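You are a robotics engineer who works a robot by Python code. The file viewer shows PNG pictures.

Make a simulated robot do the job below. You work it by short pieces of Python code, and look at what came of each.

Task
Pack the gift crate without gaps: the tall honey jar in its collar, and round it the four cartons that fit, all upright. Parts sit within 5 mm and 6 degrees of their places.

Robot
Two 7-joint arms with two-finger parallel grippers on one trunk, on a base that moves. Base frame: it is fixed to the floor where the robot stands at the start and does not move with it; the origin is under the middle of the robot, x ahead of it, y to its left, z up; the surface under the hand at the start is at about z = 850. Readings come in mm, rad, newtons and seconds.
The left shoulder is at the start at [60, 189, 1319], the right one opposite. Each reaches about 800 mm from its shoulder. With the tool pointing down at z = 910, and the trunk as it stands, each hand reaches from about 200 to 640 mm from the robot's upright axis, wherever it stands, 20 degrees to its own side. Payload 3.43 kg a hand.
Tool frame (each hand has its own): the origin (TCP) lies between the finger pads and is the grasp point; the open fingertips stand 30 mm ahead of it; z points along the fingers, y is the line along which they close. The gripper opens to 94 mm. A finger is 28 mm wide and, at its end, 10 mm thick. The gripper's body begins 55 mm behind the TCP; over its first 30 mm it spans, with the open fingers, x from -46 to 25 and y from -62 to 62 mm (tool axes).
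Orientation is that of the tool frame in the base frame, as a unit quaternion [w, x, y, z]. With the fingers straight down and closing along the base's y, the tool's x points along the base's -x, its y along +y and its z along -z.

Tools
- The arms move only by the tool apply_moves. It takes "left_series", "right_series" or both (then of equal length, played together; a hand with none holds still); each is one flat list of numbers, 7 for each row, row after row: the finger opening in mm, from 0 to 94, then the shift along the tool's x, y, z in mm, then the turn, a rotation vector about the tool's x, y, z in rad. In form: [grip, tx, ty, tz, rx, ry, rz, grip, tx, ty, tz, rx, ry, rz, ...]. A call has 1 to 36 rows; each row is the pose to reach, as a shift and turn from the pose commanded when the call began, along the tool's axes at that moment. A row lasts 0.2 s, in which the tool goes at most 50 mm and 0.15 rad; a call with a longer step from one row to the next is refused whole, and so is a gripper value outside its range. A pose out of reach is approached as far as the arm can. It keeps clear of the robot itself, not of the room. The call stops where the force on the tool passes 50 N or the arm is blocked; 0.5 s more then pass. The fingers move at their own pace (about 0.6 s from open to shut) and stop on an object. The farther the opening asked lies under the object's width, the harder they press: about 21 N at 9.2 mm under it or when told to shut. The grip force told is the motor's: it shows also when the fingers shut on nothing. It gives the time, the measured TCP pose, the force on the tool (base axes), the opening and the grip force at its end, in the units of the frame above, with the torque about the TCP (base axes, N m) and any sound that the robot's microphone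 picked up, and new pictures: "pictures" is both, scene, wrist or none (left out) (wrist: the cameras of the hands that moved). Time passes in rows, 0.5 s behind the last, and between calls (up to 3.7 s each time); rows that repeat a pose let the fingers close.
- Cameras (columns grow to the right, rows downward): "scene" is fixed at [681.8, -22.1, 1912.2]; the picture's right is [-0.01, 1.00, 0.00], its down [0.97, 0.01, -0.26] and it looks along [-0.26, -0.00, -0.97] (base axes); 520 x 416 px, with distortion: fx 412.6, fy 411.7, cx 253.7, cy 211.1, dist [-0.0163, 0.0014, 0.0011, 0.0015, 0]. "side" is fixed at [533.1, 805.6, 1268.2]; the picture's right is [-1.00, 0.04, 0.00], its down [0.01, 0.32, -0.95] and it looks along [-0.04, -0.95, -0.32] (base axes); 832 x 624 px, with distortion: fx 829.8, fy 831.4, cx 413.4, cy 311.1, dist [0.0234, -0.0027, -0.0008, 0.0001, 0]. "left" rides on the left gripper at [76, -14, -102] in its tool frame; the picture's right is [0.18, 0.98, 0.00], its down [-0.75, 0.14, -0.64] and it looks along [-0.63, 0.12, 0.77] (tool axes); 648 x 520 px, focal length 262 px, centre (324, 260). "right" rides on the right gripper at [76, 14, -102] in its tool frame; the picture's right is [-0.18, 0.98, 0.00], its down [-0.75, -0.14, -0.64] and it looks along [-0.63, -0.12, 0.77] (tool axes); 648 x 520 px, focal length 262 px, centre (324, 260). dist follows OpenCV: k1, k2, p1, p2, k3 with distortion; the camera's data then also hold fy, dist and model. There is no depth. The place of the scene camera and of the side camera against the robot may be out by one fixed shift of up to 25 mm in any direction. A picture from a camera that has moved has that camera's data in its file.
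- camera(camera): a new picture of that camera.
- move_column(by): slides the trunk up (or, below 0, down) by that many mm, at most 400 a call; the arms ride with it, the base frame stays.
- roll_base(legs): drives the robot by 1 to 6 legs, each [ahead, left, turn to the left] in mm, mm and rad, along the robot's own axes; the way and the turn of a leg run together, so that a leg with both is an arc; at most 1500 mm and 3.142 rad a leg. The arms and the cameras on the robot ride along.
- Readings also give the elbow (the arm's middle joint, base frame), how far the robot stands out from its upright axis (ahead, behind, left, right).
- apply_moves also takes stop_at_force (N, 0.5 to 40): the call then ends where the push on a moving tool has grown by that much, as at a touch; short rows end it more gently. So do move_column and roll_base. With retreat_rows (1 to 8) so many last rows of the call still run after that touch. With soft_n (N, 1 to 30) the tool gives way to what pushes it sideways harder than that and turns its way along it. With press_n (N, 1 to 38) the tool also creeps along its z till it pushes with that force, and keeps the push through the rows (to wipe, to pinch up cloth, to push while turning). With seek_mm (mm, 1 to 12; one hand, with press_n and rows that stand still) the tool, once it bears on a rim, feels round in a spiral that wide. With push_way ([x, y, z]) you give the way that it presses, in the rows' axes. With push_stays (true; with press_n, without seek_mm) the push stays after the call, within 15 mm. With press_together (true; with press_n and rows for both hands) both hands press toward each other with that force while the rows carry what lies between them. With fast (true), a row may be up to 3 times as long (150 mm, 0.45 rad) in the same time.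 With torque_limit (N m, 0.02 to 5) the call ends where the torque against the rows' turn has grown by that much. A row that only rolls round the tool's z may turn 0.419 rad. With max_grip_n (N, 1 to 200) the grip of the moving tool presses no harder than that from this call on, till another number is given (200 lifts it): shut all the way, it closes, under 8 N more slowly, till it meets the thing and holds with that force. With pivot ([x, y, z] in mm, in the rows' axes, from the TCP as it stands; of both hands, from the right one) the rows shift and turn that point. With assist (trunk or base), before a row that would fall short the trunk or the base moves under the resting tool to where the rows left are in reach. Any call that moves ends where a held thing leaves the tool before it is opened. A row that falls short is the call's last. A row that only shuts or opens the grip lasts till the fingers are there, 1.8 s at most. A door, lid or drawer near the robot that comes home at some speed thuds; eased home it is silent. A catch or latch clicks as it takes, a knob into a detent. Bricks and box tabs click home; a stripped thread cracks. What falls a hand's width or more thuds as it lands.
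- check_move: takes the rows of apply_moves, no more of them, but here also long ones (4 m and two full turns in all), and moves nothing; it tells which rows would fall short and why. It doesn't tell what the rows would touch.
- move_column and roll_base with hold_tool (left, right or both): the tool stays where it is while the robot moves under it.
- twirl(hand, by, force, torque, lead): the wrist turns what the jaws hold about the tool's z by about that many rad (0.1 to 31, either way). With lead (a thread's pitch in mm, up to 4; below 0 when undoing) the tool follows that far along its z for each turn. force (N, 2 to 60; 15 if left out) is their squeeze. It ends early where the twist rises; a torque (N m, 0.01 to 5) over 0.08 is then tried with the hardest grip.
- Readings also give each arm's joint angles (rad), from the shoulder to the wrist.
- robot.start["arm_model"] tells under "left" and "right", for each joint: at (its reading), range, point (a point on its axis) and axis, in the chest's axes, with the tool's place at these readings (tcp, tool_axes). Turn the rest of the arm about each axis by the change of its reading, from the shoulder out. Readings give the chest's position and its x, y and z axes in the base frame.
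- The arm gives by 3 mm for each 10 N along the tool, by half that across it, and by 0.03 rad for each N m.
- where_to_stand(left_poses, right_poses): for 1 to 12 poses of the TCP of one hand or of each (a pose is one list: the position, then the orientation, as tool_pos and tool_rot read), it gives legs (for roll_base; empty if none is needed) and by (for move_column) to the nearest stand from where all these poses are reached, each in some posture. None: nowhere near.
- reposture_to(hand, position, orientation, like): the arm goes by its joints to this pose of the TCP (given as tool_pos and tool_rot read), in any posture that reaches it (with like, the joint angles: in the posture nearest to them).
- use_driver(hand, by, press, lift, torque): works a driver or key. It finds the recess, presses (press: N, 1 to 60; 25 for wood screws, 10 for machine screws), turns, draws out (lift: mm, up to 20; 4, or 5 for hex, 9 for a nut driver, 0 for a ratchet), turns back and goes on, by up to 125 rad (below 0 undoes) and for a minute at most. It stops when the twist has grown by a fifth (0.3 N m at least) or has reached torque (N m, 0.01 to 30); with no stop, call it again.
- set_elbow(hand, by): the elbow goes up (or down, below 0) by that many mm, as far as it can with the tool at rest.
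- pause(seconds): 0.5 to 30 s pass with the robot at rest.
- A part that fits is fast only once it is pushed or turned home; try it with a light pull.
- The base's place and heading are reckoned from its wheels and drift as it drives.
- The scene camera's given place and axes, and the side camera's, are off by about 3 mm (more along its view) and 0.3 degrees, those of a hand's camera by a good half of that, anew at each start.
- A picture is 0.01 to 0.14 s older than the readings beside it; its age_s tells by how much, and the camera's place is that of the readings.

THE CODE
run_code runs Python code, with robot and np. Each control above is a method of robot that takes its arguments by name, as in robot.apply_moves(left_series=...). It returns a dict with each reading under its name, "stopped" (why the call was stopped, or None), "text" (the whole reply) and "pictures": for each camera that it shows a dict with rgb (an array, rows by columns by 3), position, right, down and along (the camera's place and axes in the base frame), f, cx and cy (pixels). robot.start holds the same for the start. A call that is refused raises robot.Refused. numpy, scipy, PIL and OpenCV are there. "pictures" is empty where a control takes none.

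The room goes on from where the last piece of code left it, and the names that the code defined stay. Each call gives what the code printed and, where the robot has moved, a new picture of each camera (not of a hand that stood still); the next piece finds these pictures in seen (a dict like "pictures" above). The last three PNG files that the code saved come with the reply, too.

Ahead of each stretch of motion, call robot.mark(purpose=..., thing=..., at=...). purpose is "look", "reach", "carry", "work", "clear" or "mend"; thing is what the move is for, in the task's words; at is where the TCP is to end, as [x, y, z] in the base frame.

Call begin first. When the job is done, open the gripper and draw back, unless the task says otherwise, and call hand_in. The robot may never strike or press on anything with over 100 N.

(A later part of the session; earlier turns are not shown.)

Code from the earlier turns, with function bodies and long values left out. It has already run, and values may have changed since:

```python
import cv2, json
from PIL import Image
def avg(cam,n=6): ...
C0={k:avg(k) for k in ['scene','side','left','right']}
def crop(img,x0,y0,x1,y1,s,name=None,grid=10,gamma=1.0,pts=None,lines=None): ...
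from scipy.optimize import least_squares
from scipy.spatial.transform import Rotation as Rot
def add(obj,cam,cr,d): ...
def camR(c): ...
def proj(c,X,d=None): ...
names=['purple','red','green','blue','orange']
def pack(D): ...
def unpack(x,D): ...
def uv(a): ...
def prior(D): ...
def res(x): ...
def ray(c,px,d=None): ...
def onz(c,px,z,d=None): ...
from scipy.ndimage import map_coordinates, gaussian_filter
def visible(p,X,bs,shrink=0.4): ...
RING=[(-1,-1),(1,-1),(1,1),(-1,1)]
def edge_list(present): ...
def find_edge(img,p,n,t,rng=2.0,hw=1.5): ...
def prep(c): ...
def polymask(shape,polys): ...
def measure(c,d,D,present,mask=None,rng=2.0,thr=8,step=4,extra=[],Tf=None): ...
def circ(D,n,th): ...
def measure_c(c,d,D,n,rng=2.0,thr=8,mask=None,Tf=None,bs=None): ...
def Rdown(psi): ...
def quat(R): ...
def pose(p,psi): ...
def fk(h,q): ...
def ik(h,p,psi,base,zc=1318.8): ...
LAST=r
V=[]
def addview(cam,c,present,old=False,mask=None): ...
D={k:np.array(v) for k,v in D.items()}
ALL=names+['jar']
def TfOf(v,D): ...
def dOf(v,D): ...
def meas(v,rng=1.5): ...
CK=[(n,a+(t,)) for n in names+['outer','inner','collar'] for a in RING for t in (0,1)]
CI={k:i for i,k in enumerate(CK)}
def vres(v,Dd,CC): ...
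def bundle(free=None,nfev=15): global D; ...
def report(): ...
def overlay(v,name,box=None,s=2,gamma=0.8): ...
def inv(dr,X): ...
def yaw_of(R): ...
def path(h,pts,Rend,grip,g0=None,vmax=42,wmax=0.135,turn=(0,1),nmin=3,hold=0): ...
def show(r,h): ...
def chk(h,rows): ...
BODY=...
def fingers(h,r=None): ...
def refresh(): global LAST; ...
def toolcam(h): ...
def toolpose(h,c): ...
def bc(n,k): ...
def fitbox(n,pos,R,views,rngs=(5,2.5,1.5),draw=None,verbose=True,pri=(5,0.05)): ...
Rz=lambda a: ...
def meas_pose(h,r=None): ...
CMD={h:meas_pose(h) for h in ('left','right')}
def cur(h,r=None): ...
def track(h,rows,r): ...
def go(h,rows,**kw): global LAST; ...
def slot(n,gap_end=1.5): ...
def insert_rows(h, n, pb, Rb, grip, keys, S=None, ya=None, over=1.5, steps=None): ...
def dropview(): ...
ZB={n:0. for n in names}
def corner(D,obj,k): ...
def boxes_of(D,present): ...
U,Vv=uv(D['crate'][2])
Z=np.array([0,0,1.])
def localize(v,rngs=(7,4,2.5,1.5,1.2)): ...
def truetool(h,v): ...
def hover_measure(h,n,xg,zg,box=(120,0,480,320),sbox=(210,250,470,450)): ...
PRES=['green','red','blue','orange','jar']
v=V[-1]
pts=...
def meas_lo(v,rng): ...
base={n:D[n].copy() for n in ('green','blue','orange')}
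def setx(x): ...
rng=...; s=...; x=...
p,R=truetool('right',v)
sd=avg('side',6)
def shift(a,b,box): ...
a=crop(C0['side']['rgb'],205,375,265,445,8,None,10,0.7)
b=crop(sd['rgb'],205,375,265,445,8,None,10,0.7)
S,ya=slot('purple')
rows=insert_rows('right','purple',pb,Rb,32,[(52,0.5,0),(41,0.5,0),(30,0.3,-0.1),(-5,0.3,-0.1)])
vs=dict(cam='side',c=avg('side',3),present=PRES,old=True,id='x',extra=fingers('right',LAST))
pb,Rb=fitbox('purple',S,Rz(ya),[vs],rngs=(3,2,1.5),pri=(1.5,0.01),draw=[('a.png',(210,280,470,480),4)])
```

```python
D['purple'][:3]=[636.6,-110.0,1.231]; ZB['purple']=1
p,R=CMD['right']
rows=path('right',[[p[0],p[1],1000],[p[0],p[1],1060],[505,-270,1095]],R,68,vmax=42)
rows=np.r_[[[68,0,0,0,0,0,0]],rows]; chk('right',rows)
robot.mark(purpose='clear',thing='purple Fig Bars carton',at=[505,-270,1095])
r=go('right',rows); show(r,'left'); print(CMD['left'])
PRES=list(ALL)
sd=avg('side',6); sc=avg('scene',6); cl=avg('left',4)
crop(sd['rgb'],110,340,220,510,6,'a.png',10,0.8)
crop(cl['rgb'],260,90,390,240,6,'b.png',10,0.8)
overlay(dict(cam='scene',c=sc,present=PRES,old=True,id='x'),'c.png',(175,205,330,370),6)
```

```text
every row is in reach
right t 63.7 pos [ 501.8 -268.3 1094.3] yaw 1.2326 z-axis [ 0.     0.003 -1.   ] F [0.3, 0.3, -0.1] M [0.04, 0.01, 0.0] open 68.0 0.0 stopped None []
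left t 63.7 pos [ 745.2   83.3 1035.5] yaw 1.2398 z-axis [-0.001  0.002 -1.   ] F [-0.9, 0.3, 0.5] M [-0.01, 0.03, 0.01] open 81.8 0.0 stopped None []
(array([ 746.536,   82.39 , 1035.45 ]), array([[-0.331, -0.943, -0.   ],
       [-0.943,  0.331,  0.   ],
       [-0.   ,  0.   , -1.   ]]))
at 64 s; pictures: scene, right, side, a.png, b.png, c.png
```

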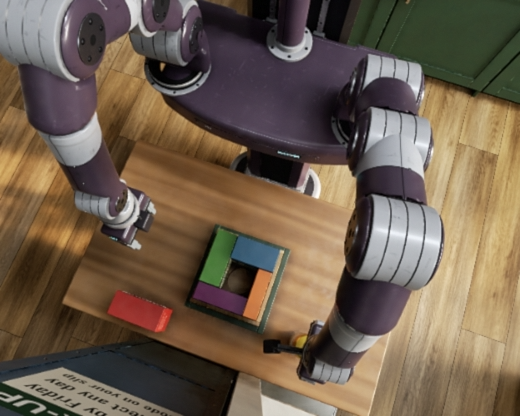

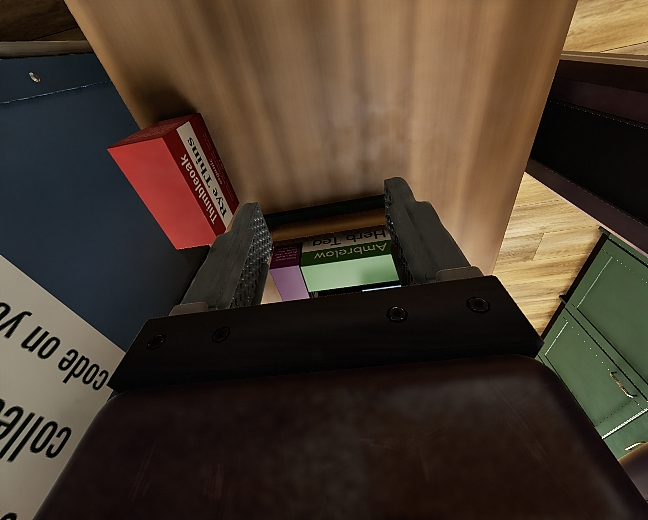

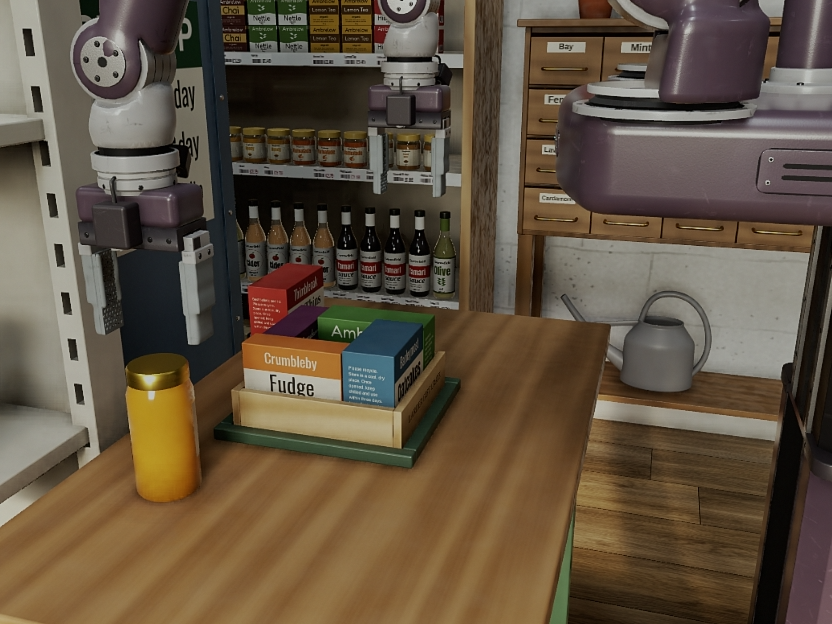

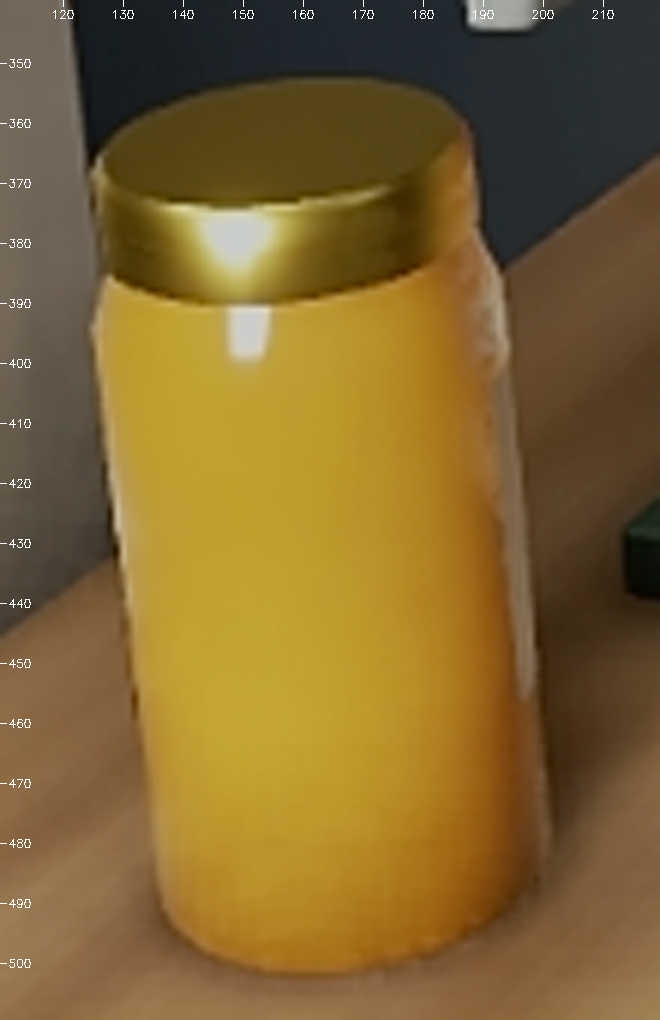

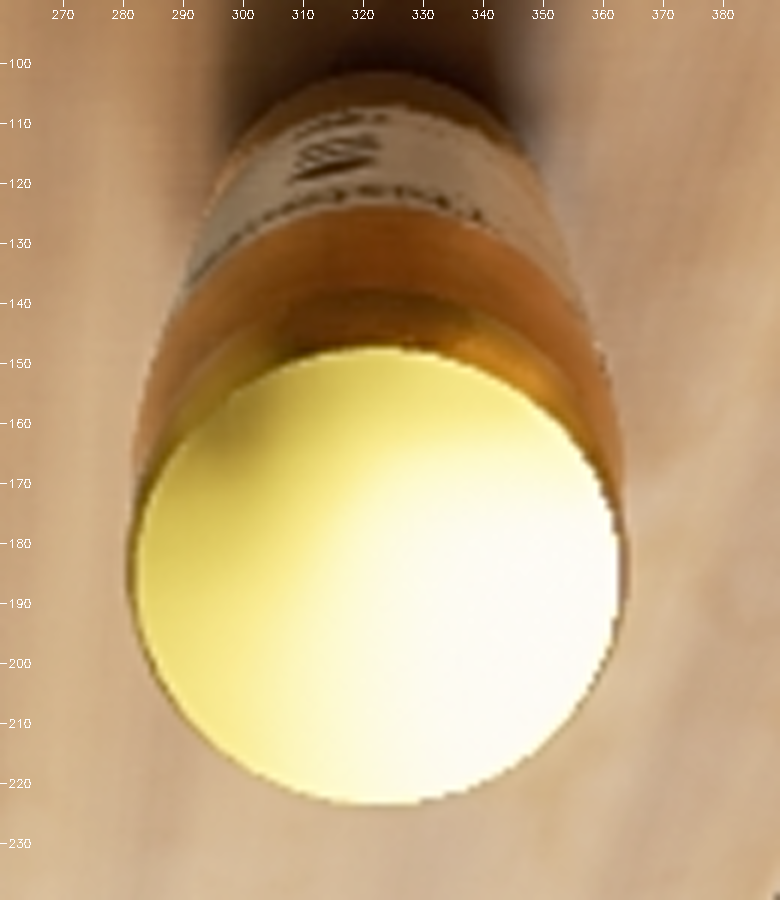

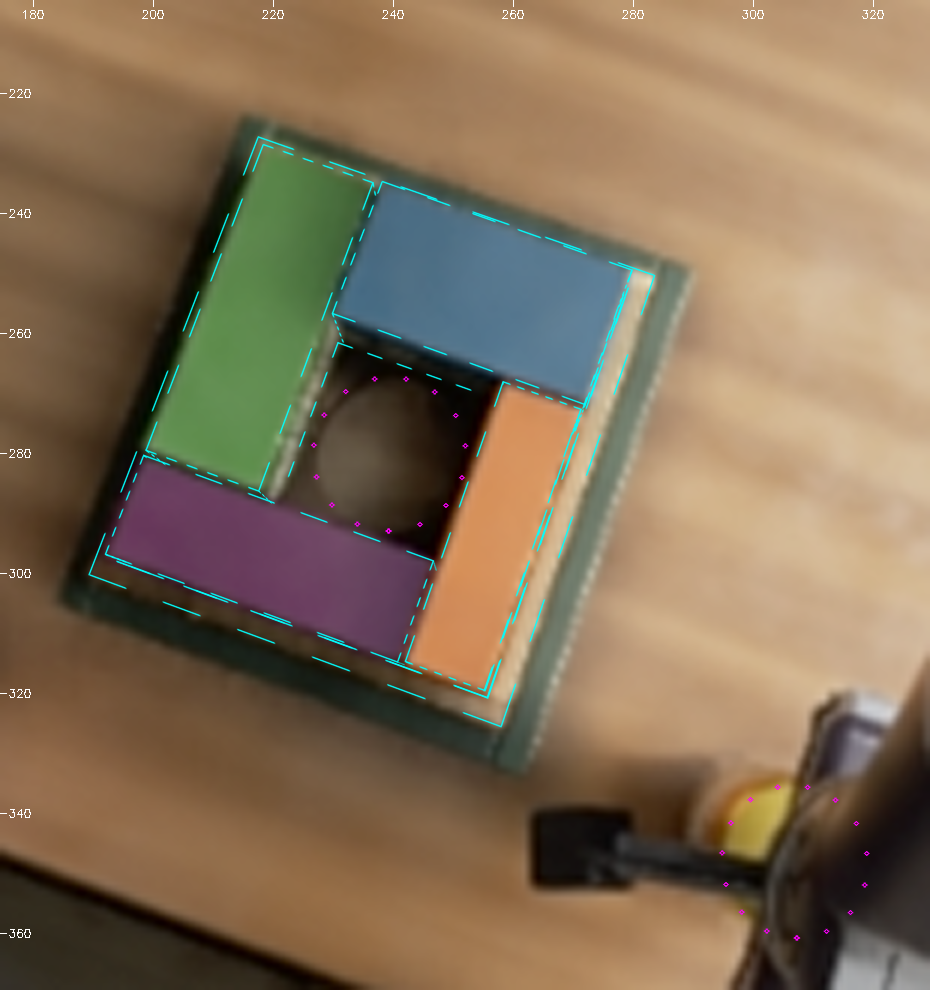

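```python
JM=dict(H=126.0,rt=26.0,rl=27.3,rb=29.9)
def jar_pts(b,up,cam,J):
    # returns list of (point, tangent point) for silhouettes and rims
    up=up/np.linalg.norm(up); w=cam-b; w=w-up*(w@up); dist=np.linalg.norm(w); w/=dist; t=np.cross(up,w); out=[]
    for r_,hs in ((J['rb'],np.linspace(12,95,16)),(J['rl'],np.linspace(113,121,3))):
        for s_ in (-1,1):
            n=w*r_/dist+s_*t*np.sqrt(1-(r_/dist)**2)
            for h in hs: out.append((b+up*h+n*r_,b+up*(h+1)+n*r_))
    for a in np.linspace(0,2*np.pi,28,endpoint=False):
        f=lambda a:b+up*J['H']+J['rt']*(w*np.cos(a)+t*np.sin(a)); out.append((f(a),f(a+0.02)))
    for a in np.linspace(-1.0,1.0,12):
        f=lambda a:b+up*J.get('hb',1.0)+J.get('r0',29.)*(w*np.cos(a)+t*np.sin(a)); out.append((f(a),f(a+0.02)))
    return np.array(out)
def fitjar(b,up,views,rngs=(3,2,1.5),pri=(3,0.03),freeJ=(),draw=None):
    x=np.zeros(5+len(freeJ))
    def st(x):
        J=dict(JM)
        for i,k in enumerate(freeJ): J[k]=JM[k]+x[5+i]
        return b+x[:3],up+[x[3],x[4],0],J
    for rng in rngs:
        ms=[]; bb,uu,J=st(x)
        for v in views:
            c=v['c']; Pn=jar_pts(bb,uu,np.array(c['position']),J); Tf=TfOf(v,D); d=dOf(v,D); H,W=c['rgb'].shape[:2]
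            vis=visible(np.array(c['position']),Pn[:,0],boxes_of(D,v['present'])+v.get('extra',[])); p=proj(c,Tf(Pn[:,0]),d); q=proj(c,Tf(Pn[:,1]),d); rows=[]
            for i in range(len(p)):
                if not vis[i] or not(4<p[i,0]<W-5 and 4<p[i,1]<H-5): continue
                if v.get('mask') is not None and v['mask'][int(p[i,1]),int(p[i,0])]: continue
                t=(q[i]-p[i])/np.linalg.norm(q[i]-p[i]); nn=np.array([-t[1],t[0]]); e=find_edge(prep(c),p[i],nn,t,rng,1.0)
                if e and e[1]>3.5: rows.append((i,*(p[i]+nn*e[0]),*nn))
            ms.append((v,np.array(rows)))
        def f(x):
            bb,uu,J=st(x)
            r=np.concatenate([((proj(v['c'],TfOf(v,D)(jar_pts(bb,uu,np.array(v['c']['position']),J)[m[:,0].astype(int),0]),dOf(v,D))-m[:,1:3])*m[:,3:5]).sum(1) for v,m in ms])/(0.25*rng)
            return np.r_[np.sign(r)*np.sqrt(2*np.log1p(r*r/2)),3*x[:3]/pri[0],3*x[3:5]/pri[1],x[5:]/1.0]
        s=least_squares(f,x,x_scale='jac'); x=s.x
    bb,uu,J=st(x); print('jar bottom',bb,'up',uu,'n',[len(m) for v,m in ms],'med %.2f'%(np.median(np.abs(s.fun))*0.25*rng),J if freeJ else '')
    for v,dr in zip(views,draw or []): crop(v['c']['rgb'],*dr[1],dr[2],dr[0],20,0.7,pts=proj(v['c'],TfOf(v,D)(jar_pts(bb,uu,np.array(v['c']['position']),J)[:,0]),dOf(v,D)))
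    return bb,uu,J
JM.update(hb=1.0,r0=29.)
vs=dict(cam='side',c=sd,present=PRES,old=True,id='x')
jb=np.r_[D['jar'][:2],D['zt']]
jb,uu,JM=fitjar(jb,Z,[vs],pri=(0.7,0.0005),freeJ=('rb','rl','r0','hb','H'),draw=[('a.png',(110,340,220,510),4)])
vv=dict(cam='left',c=cl,present=PRES,old=False,id='x',mask=BODY['left'],extra=fingers('left',LAST))
p,R=toolpose('left',cl); print(p,yaw_of(R),R[:,2])
b2,u2,_=fitjar(jb,Z,[vv],rngs=(6,4,2,1.5),pri=(5,0.02),draw=[('b.png',(260,90,390,240),4)])
print('lid in tool',R.T@(b2+u2*126-p),'bottom',R.T@(b2-p),'world d',b2+u2*126-p)
```

```text
jar bottom [744.064  82.791 850.954] up [0. 0. 1.] n [78] med 0.15 {'H': np.float64(125.95705389341397), 'rt': 26.0, 'rl': np.float64(27.599189424171897), 'rb': np.float64(30.006716910509716), 'hb': np.float64(0.0891002886110338), 'r0': np.float64(29.031982843356648)}
[ 743.278   82.04  1036.944] 1.2393960316129837 [-0.002  0.003 -1.   ]
jar bottom [745.068  80.612 852.126] up [-0.001  0.002  1.   ] n [70] med 0.14 
lid in tool [ 0.729 -2.097 58.812] bottom [  1.134  -2.656 184.81 ] world d [  1.634  -1.21  -58.819]
at 64 s; pictures: a.png, b.png
```

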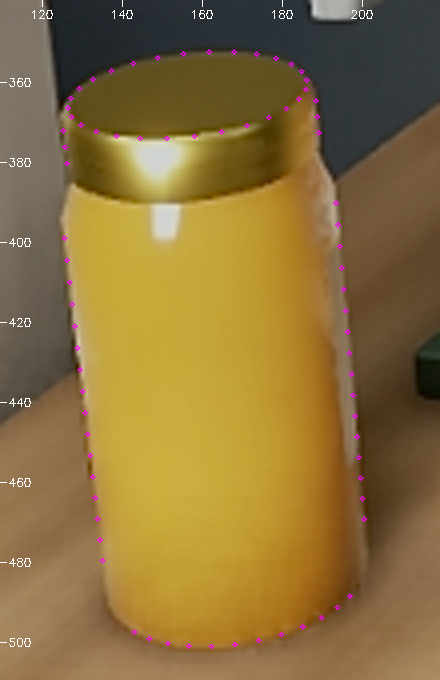

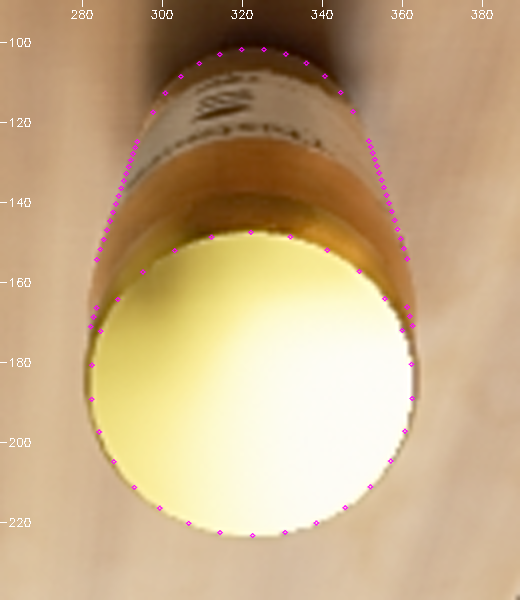

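```python
pc,Rc=CMD['left']; Rc=Rot.from_rotvec(0.6*Rot.from_matrix(R@Rc.T).as_rotvec()).as_matrix()@Rc; CMD['left']=(pc,Rc)
g=pc+np.array([1.63,-1.2,-58.8+14.3])
rows=path('left',[g],Rdown(1.236),82,vmax=20); last=rows[-1].copy(); last[0]=42
robot.mark(purpose='reach',thing='honey jar',at=[float(x) for x in g])
r=go('left',np.r_[rows,[last]])
cl=avg('left',3); sd=avg('side',3); p,R=toolpose('left',cl); fb=fingers('left',LAST)
vv=dict(cam='left',c=cl,present=PRES,old=False,id='x',mask=BODY['left'],extra=fb); vs=dict(cam='side',c=sd,present=PRES,old=True,id='x',extra=fb)
b2,u2,_=fitjar(p+R@[0,0,140.3],Z,[vv],rngs=(6,4,2,1.5),pri=(5,0.02),draw=[('a.png',(240,80,420,280),4)]); print('lid in tool',R.T@(b2+u2*126-p),'bottom',R.T@(b2-p))
b3,u3,_=fitjar(jb,Z,[vs],pri=(1.5,0.02),draw=[('b.png',(90,320,230,510),4)]); print(CMD['left'][0])
```

```text
left t 65.4 pos [746.7  82.6 990.2] yaw 1.2398 z-axis [-0.004  0.002 -1.   ] F [0.8, 1.3, 0.4] M [0.0, 0.01, 0.01] open 54.4 21.1 stopped None []
jar bottom [744.404  81.065 850.397] up [0.001 0.007 1.   ] n [66] med 0.14 
lid in tool [ 0.123  0.027 14.421] bottom [  1.037  -0.972 140.416]
jar bottom [743.813  82.837 850.924] up [ 0.003 -0.002  1.   ] n [63] med 0.14 
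[747.726  81.613 990.725]
at 65 s; pictures: scene, left, side, a.png, b.png
```

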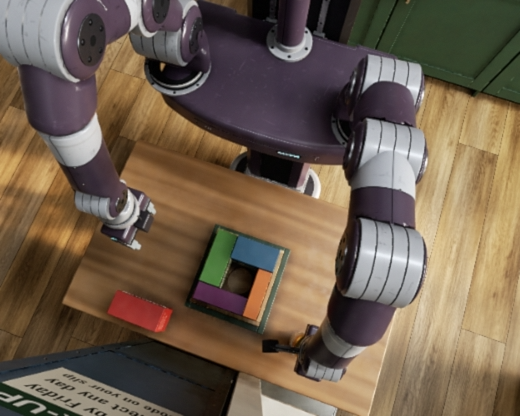

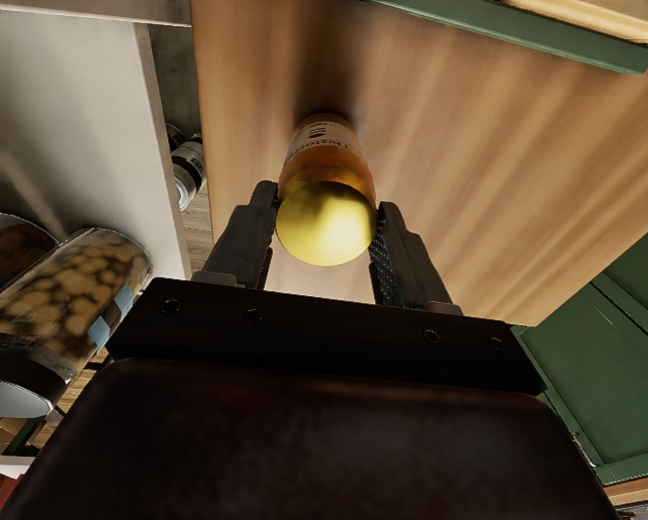

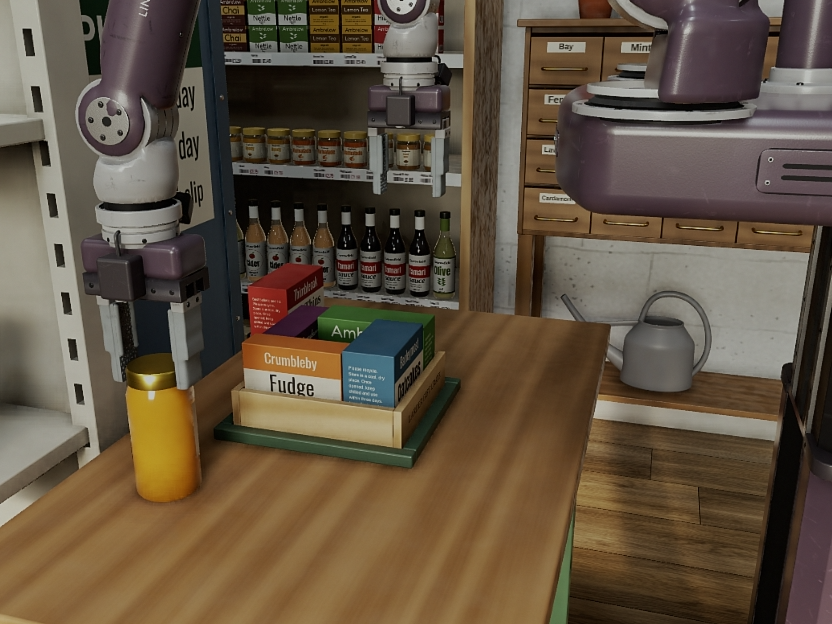

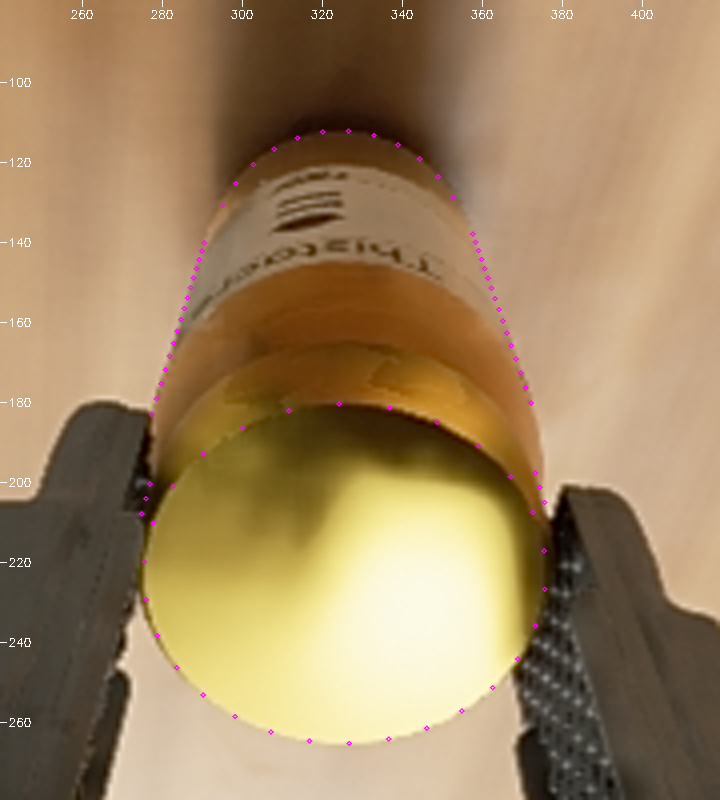

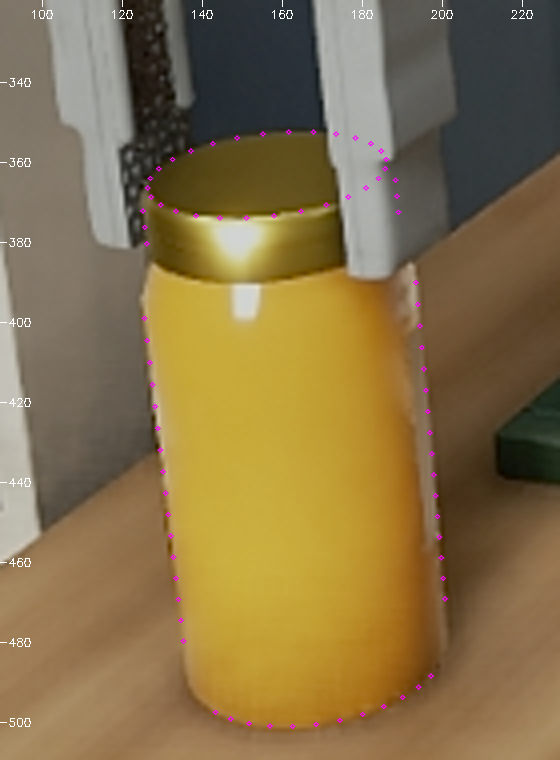

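```python
SJ=np.r_[D['crate'][:2],D['crate'][7]]+U*D['collar'][0]+Vv*D['collar'][1]; print(SJ)
p,Rc=CMD['left']; e=SJ+np.array([3.0,-1.2,0]); e[2]=0
rows=path('left',[[p[0],p[1],1060],[p[0],p[1],1135],e+1145*Z,e+1108*Z],Rc,42,vmax=26)
W_=rows[:,1:4]@Rc.T+p; print(np.c_[(W_-SJ)@U,(W_-SJ)@Vv,W_[:,2]-140].round(0).tolist()); chk('left',rows)
robot.mark(purpose='carry',thing='honey jar',at=[float(e[0]),float(e[1]),998.])
r=go('left',rows)
def jar_measure():
    cl=avg('left',4); sd=avg('side',4); p,R=toolpose('left',cl); fb=fingers('left',LAST); print('cam tool',p,R[:,2])
    v=addview('left',cl,names,False,BODY['left']); v['extra']=fb+[(p+R@[0,0,77],a,np.array([31,14,65.])) for a in np.arange(4)*np.pi/4]
    localize(v); overlay(v,'c.png',(0,0,648,330),2,0.6); p,R=truetool('left',v); print('true tool',p,R[:,2])
    vv=dict(v); vv['extra']=fb; vs=dict(cam='side',c=sd,present=names,old=True,id='x',extra=fb); out=[]
    for views in ([vv],[vs],[vv,vs]):
        b,u_,_=fitjar(p+R@[0.5,-0.5,140.4],-R[:,2],views,rngs=(4,2.5,1.5),pri=(2,0.02),draw=[('a.png',(200,40,460,280),4),('b.png',(240,190,450,420),4)] if len(views)==2 else None)
        print('    off (u,v,z)',(b-SJ)@np.c_[U,Vv,Z],'top',(b+126*u_-SJ)@np.c_[U,Vv],'in tool',R.T@(b-p)); out.append((b,u_))
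    return out
out=jar_measure()
```

```text
[591.143 -66.813 858.366]
[[192.0, -98.0, 853.0], [192.0, -98.0, 860.0], [192.0, -98.0, 873.0], [192.0, -98.0, 889.0], [192.0, -98.0, 911.0], [192.0, -98.0, 937.0], [192.0, -98.0, 963.0], [177.0, -91.0, 982.0], [156.0, -80.0, 991.0], [133.0, -69.0, 996.0], [110.0, -58.0, 999.0], [87.0, -46.0, 1000.0], [64.0, -35.0, 1000.0], [41.0, -24.0, 998.0], [22.0, -14.0, 994.0], [9.0, -8.0, 987.0], [2.0, -4.0, 977.0], [-0.0, -3.0, 970.0], [-0.0, -3.0, 968.0]]
every row is in reach
left t 70.2 pos [ 592.8  -67.1 1107.2] yaw 1.2398 z-axis [-0.003  0.    -1.   ] F [0.4, 0.4, -4.9] M [0.0, 0.02, -0.01] open 54.4 21.0 stopped None []
cam tool [ 591.671  -67.17  1108.418] [-0.004  0.003 -1.   ]
localized v12 [ 1.681 -1.672 -0.183  0.007 -0.002  0.006] 349 0.2570196932161953
true tool [ 589.748  -67.556 1108.041] [-0.    0.01 -1.  ]
jar bottom [590.15  -67.568 967.756] up [-0.004 -0.001  1.   ] n [62] med 0.17 
    off (u,v,z) [ -1.043   0.685 109.39 ] top [-1.264  1.098] in tool [  1.131  -0.874 140.278]
jar bottom [590.841 -65.752 968.298] up [-0.    -0.006  1.   ] n [66] med 0.29 
    off (u,v,z) [  0.9     0.638 109.931] top [0.239 0.411] in tool [ -0.816  -0.945 139.753]
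jar bottom [590.551 -67.447 967.883] up [-0.007 -0.002  1.   ] n [65, 64] med 0.37 
    off (u,v,z) [ -0.795   0.347 109.517] top [-1.317  1.037] in tool [  0.886  -1.215 140.152]
at 70 s; pictures: scene, left, side, c.png, a.png, b.png
```

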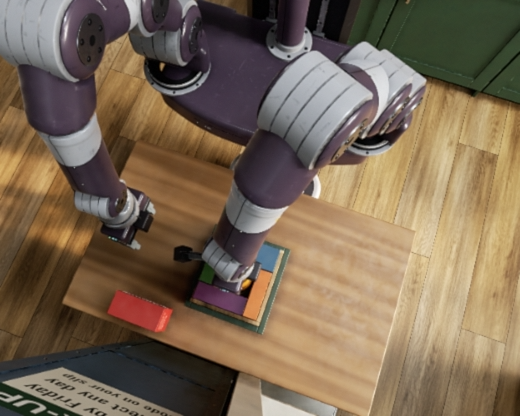

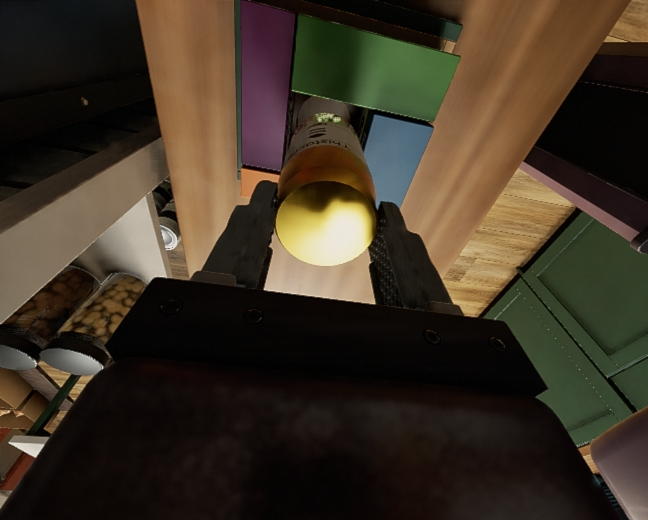

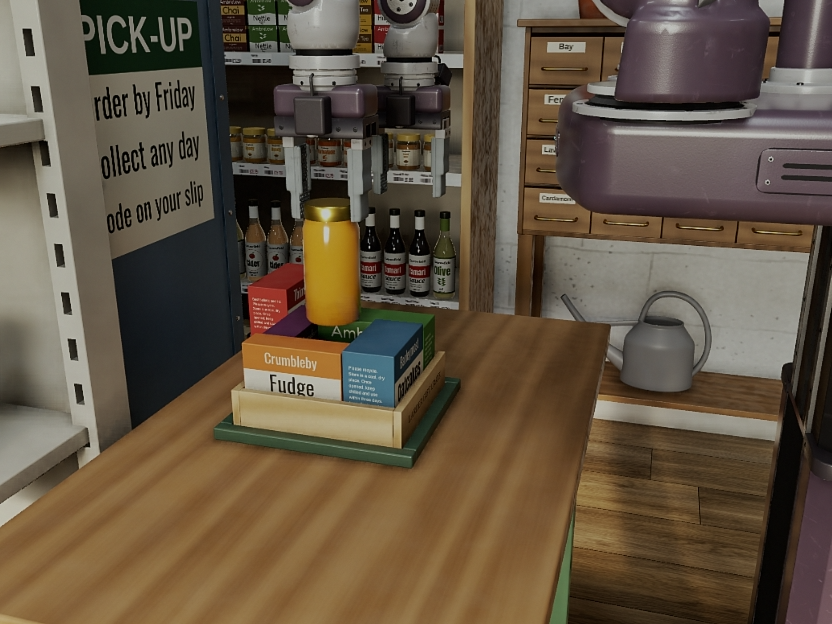

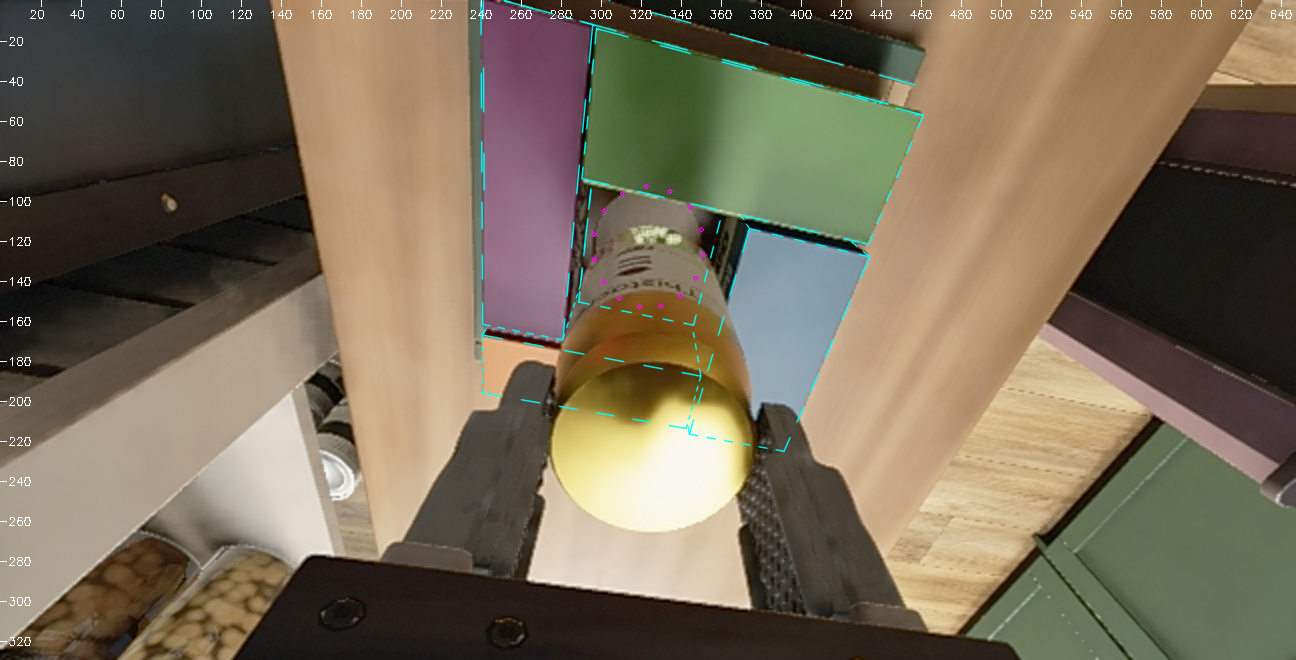

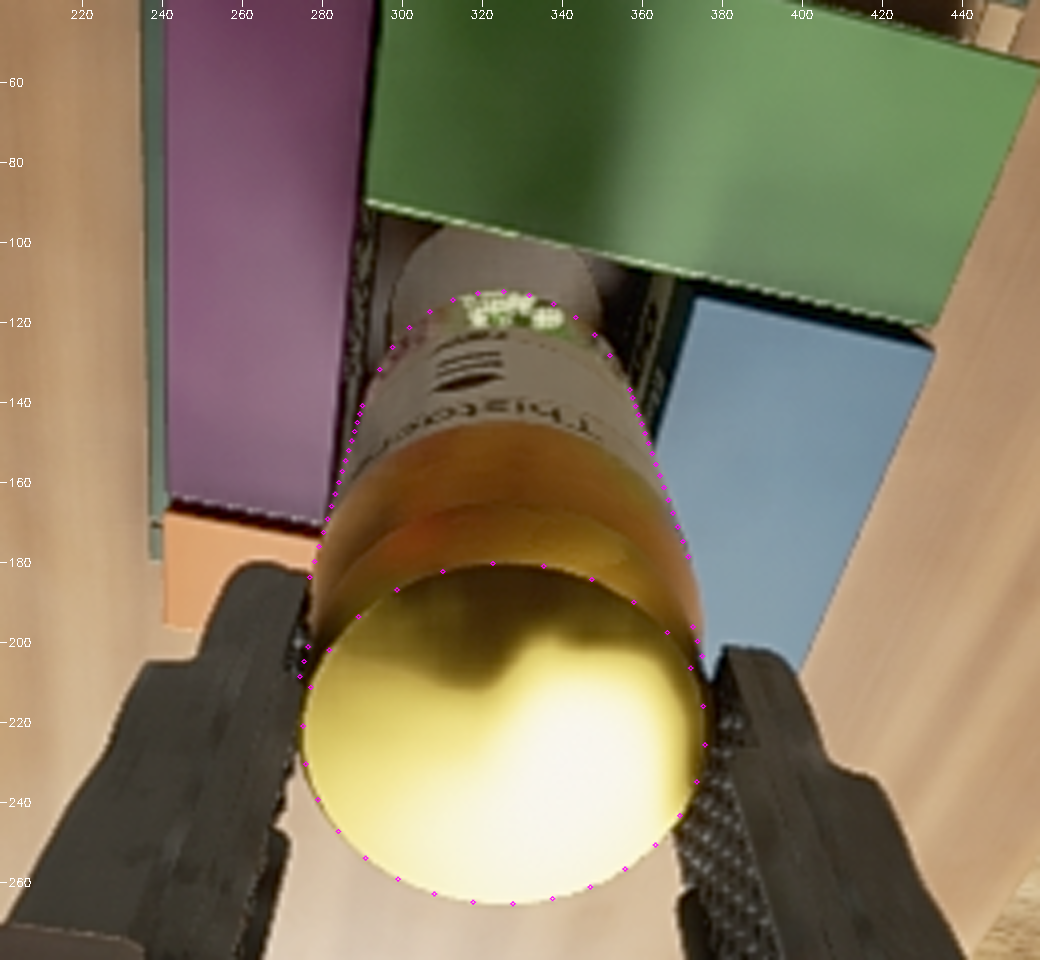

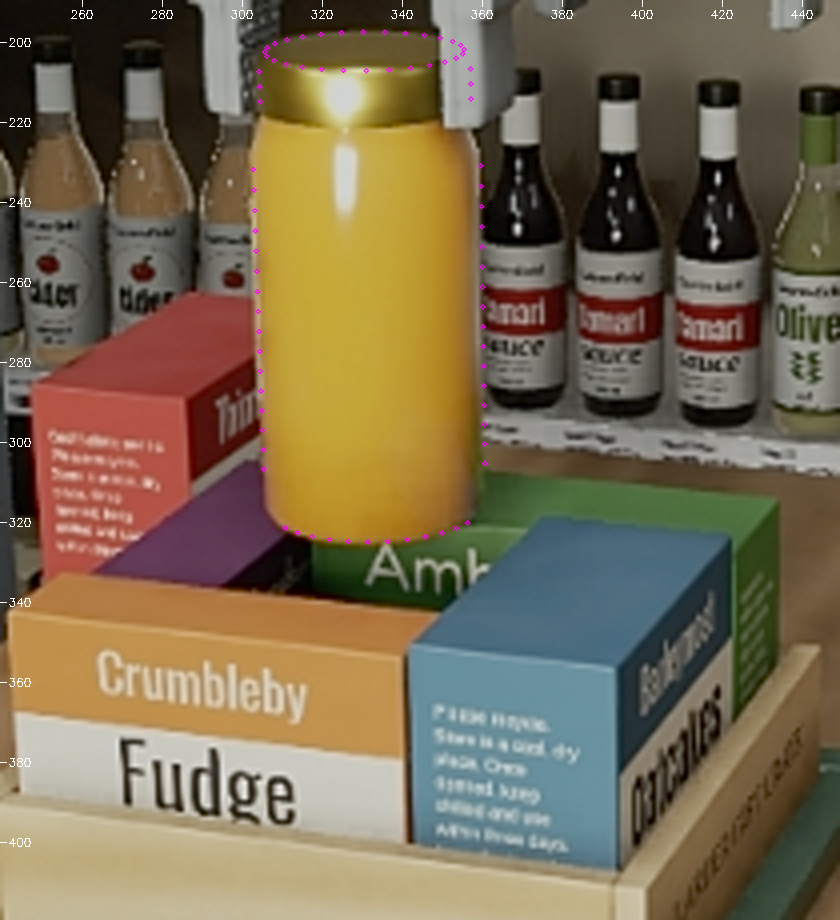

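```python
p0,R0=CMD['left']; h0=109.6; corr=0.7*U-0.3*Vv
hs=list(np.linspace(h0,30,17)[1:])+[27,24,21,17,12,7,4,1.5,-0.5,-2.0]
rows=np.array([[42,*(R0.T@(corr*min(1,(h0-hh)/40)+Z*(hh-h0))),0,0,0] for hh in hs])
r=go('left',rows,stop_at_force=6)
sd=avg('side',3); vs=dict(cam='side',c=sd,present=names,old=True,id='x',extra=fingers('left',LAST))
b,u_,_=fitjar(np.r_[SJ[:2],r['left_tool_pos'][2]-139.5],Z,[vs],pri=(1.5,0.01),draw=[('a.png',(230,260,450,420),4)]); print((b-SJ)@np.c_[U,Vv,Z])
```

```text
left t 76.2 pos [594.8 -68.5 998.5] yaw 1.2398 z-axis [-0.003  0.    -1.   ] F [1.1, 0.3, -3.7] M [0.02, -0.02, 0.0] open 54.4 21.0 stopped stopped in row 26 (left hand): the force on the tool changed by as much as was asked; the commanded pose now lies on the row's line, as far along as the tool got []
jar bottom [591.225 -66.818 859.087] up [0.001 0.    1.   ] n [27] med 0.15 
[ 0.022 -0.079  0.721]
at 76 s; pictures: scene, left, side, a.png
```

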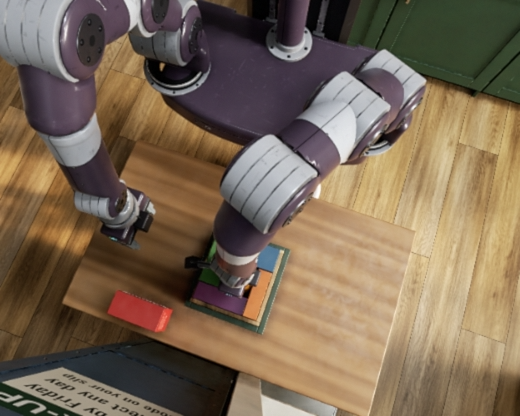

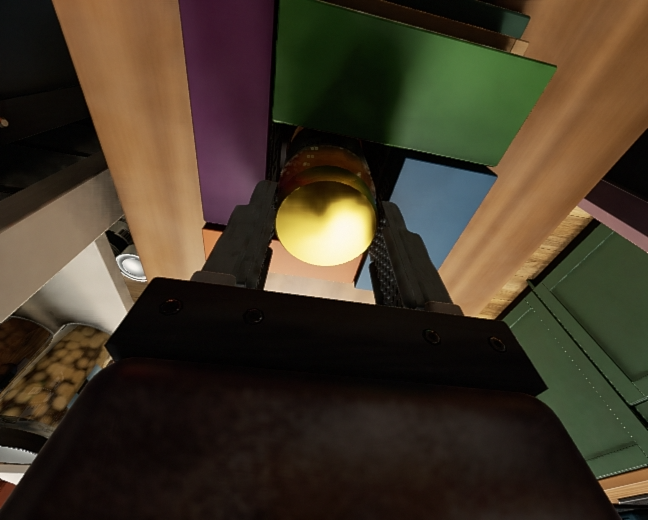

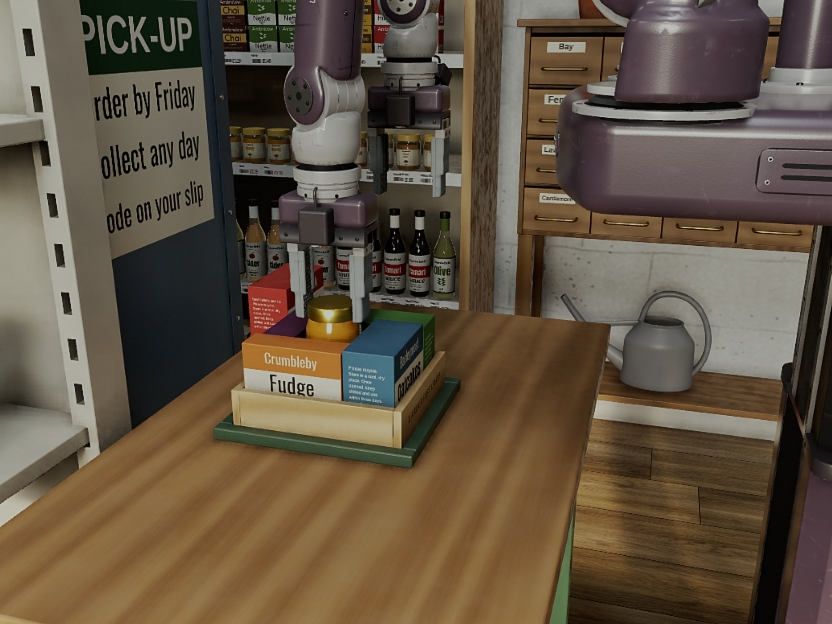

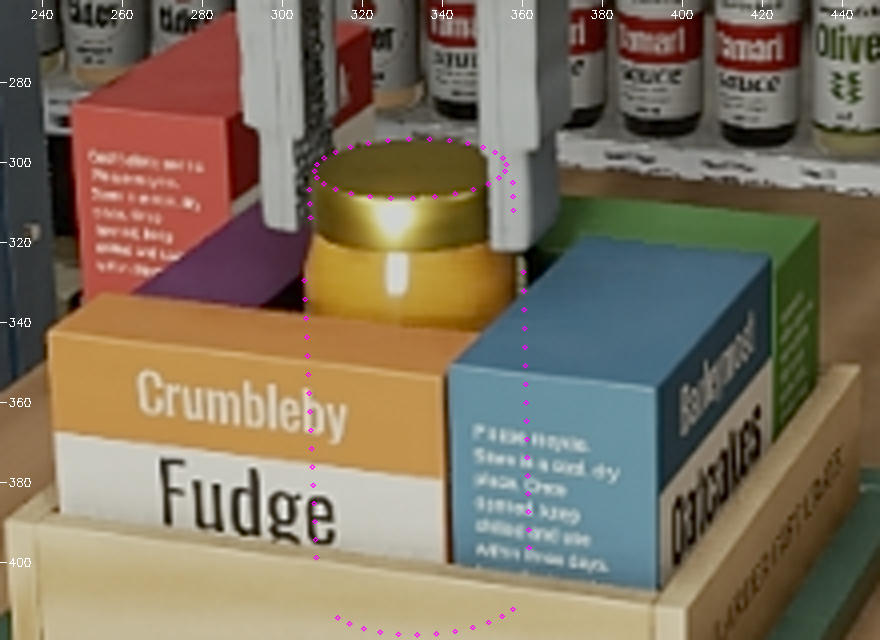

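```python
p,R=CMD['left']; end=[570,150,1140]
rows=path('left',[[p[0],p[1],1040],[p[0],p[1],1105],end],R,84,vmax=42)
rows=np.r_[[[84,0,0,0,0,0,0]],rows]; chk('left',rows)
robot.mark(purpose='clear',thing='honey jar',at=end)
r=go('left',rows)
sd=avg('side',5); sc=avg('scene',5)
jx=[(SJ+63*Z,a,np.array([31,14,64.])) for a in np.arange(4)*np.pi/4]
vs=dict(cam='side',c=sd,present=names,old=True,id='x',extra=jx); vc=dict(cam='scene',c=sc,present=names,old=True,id='x',extra=jx)
for n in ['orange','blue','green','purple']:
    S,ya=slot(n); pb,Rb=fitbox(n,S,Rz(ya),[vs,vc],rngs=(3,2,1.5),pri=(4,0.02),verbose=False)
    print(n,'off',Rz(ya).T@(pb+Rb[:,2]*45-S-45*Z),'yaw deg %.2f'%np.degrees(np.arctan2(Rb[1,0],Rb[0,0])-ya),'tilt deg %.2f'%np.degrees(np.arccos(Rb[2,2])))
pb,Rb=fitbox('red',np.r_[D['red'][:2],D['zt']],Rz(D['red'][2]),[vs,vc],rngs=(3,2,1.5)); print('red moved',pb[:2]-D['red'][:2])
vs['extra']=vc['extra']=[]
b,u_,_=fitjar(SJ,Z,[vs,vc],pri=(4,0.01)); print('jar off',b-SJ)
crop(sc['rgb'],170,205,305,345,6,'a.png',0); crop(sd['rgb'],200,270,480,480,3,'b.png',0,0.8);
```

```text
every row is in reach
left t 79.5 pos [ 570.   152.4 1139.7] yaw 1.2382 z-axis [-0.002 -0.001 -1.   ] F [0.2, -0.2, 0.0] M [0.03, 0.01, 0.02] open 83.5 0.1 stopped None []
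orange off [-0.735  0.291  1.159] yaw deg -0.09 tilt deg 0.38
blue off [ 0.433 -0.16   0.769] yaw deg -0.18 tilt deg 0.04
green off [0.229 0.13  0.033] yaw deg -0.67 tilt deg 0.53
purple off [0.689 0.546 0.912] yaw deg -0.34 tilt deg 0.10
red bottom centre [ 665.961 -300.411  851.054] yaw 1.2253 up [-0.004  0.001  1.   ] n [54, 41] med 0.1357679252329581
red moved [ 0.376 -0.125]
jar bottom [591.047 -65.856 859.361] up [0.001 0.    1.   ] n [37, 45] med 0.18 
jar off [-0.096  0.957  0.994]
at 80 s; pictures: scene, left, side, a.png, b.png
```

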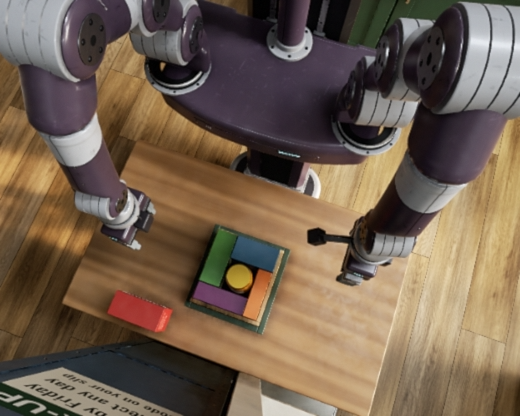

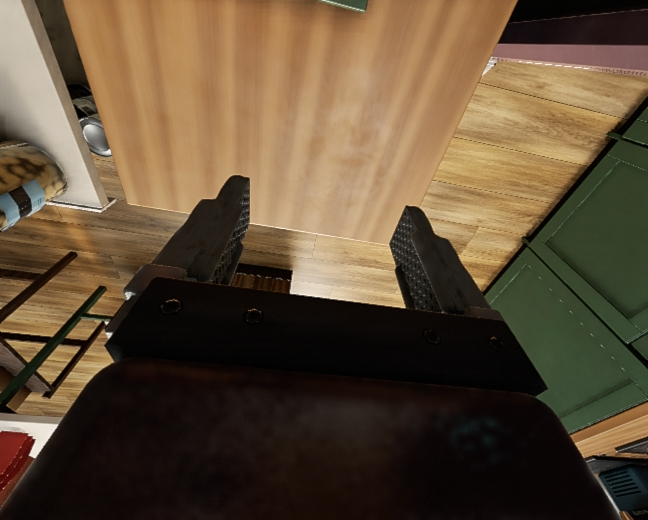

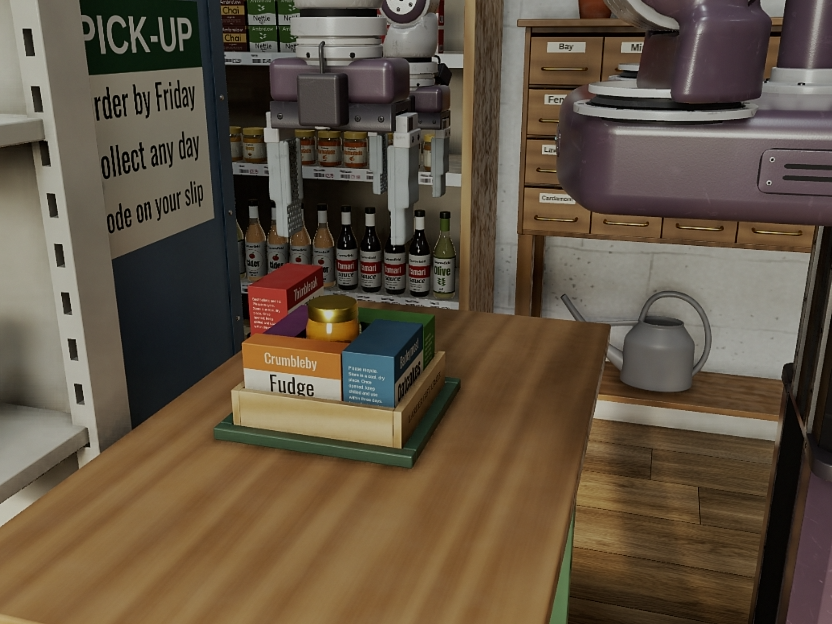

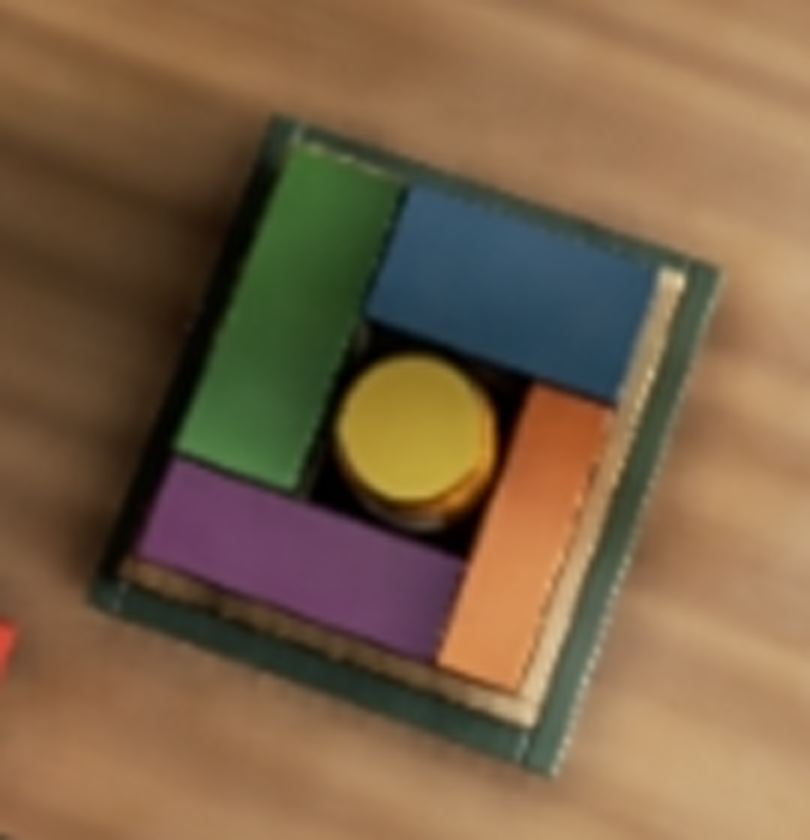

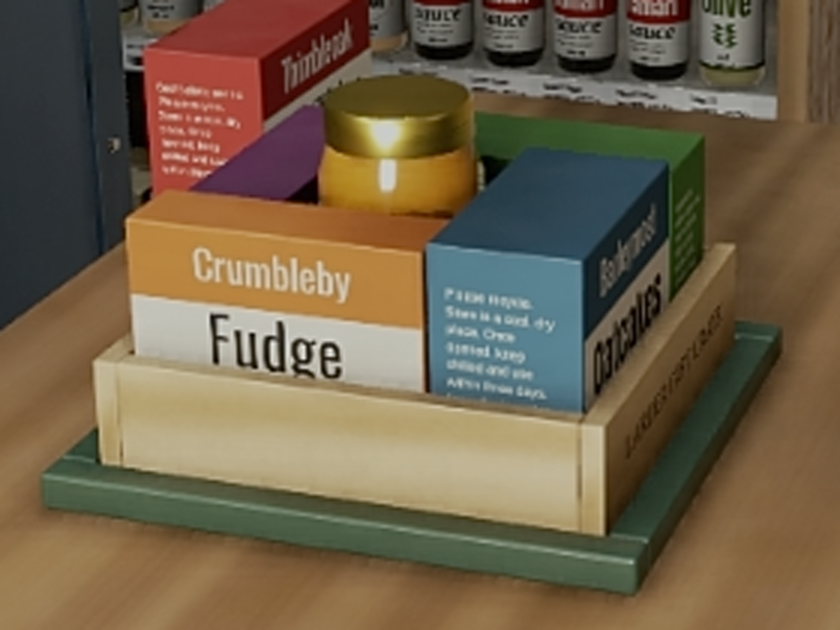

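Request:
hand_in()

```text
Handed in.
```

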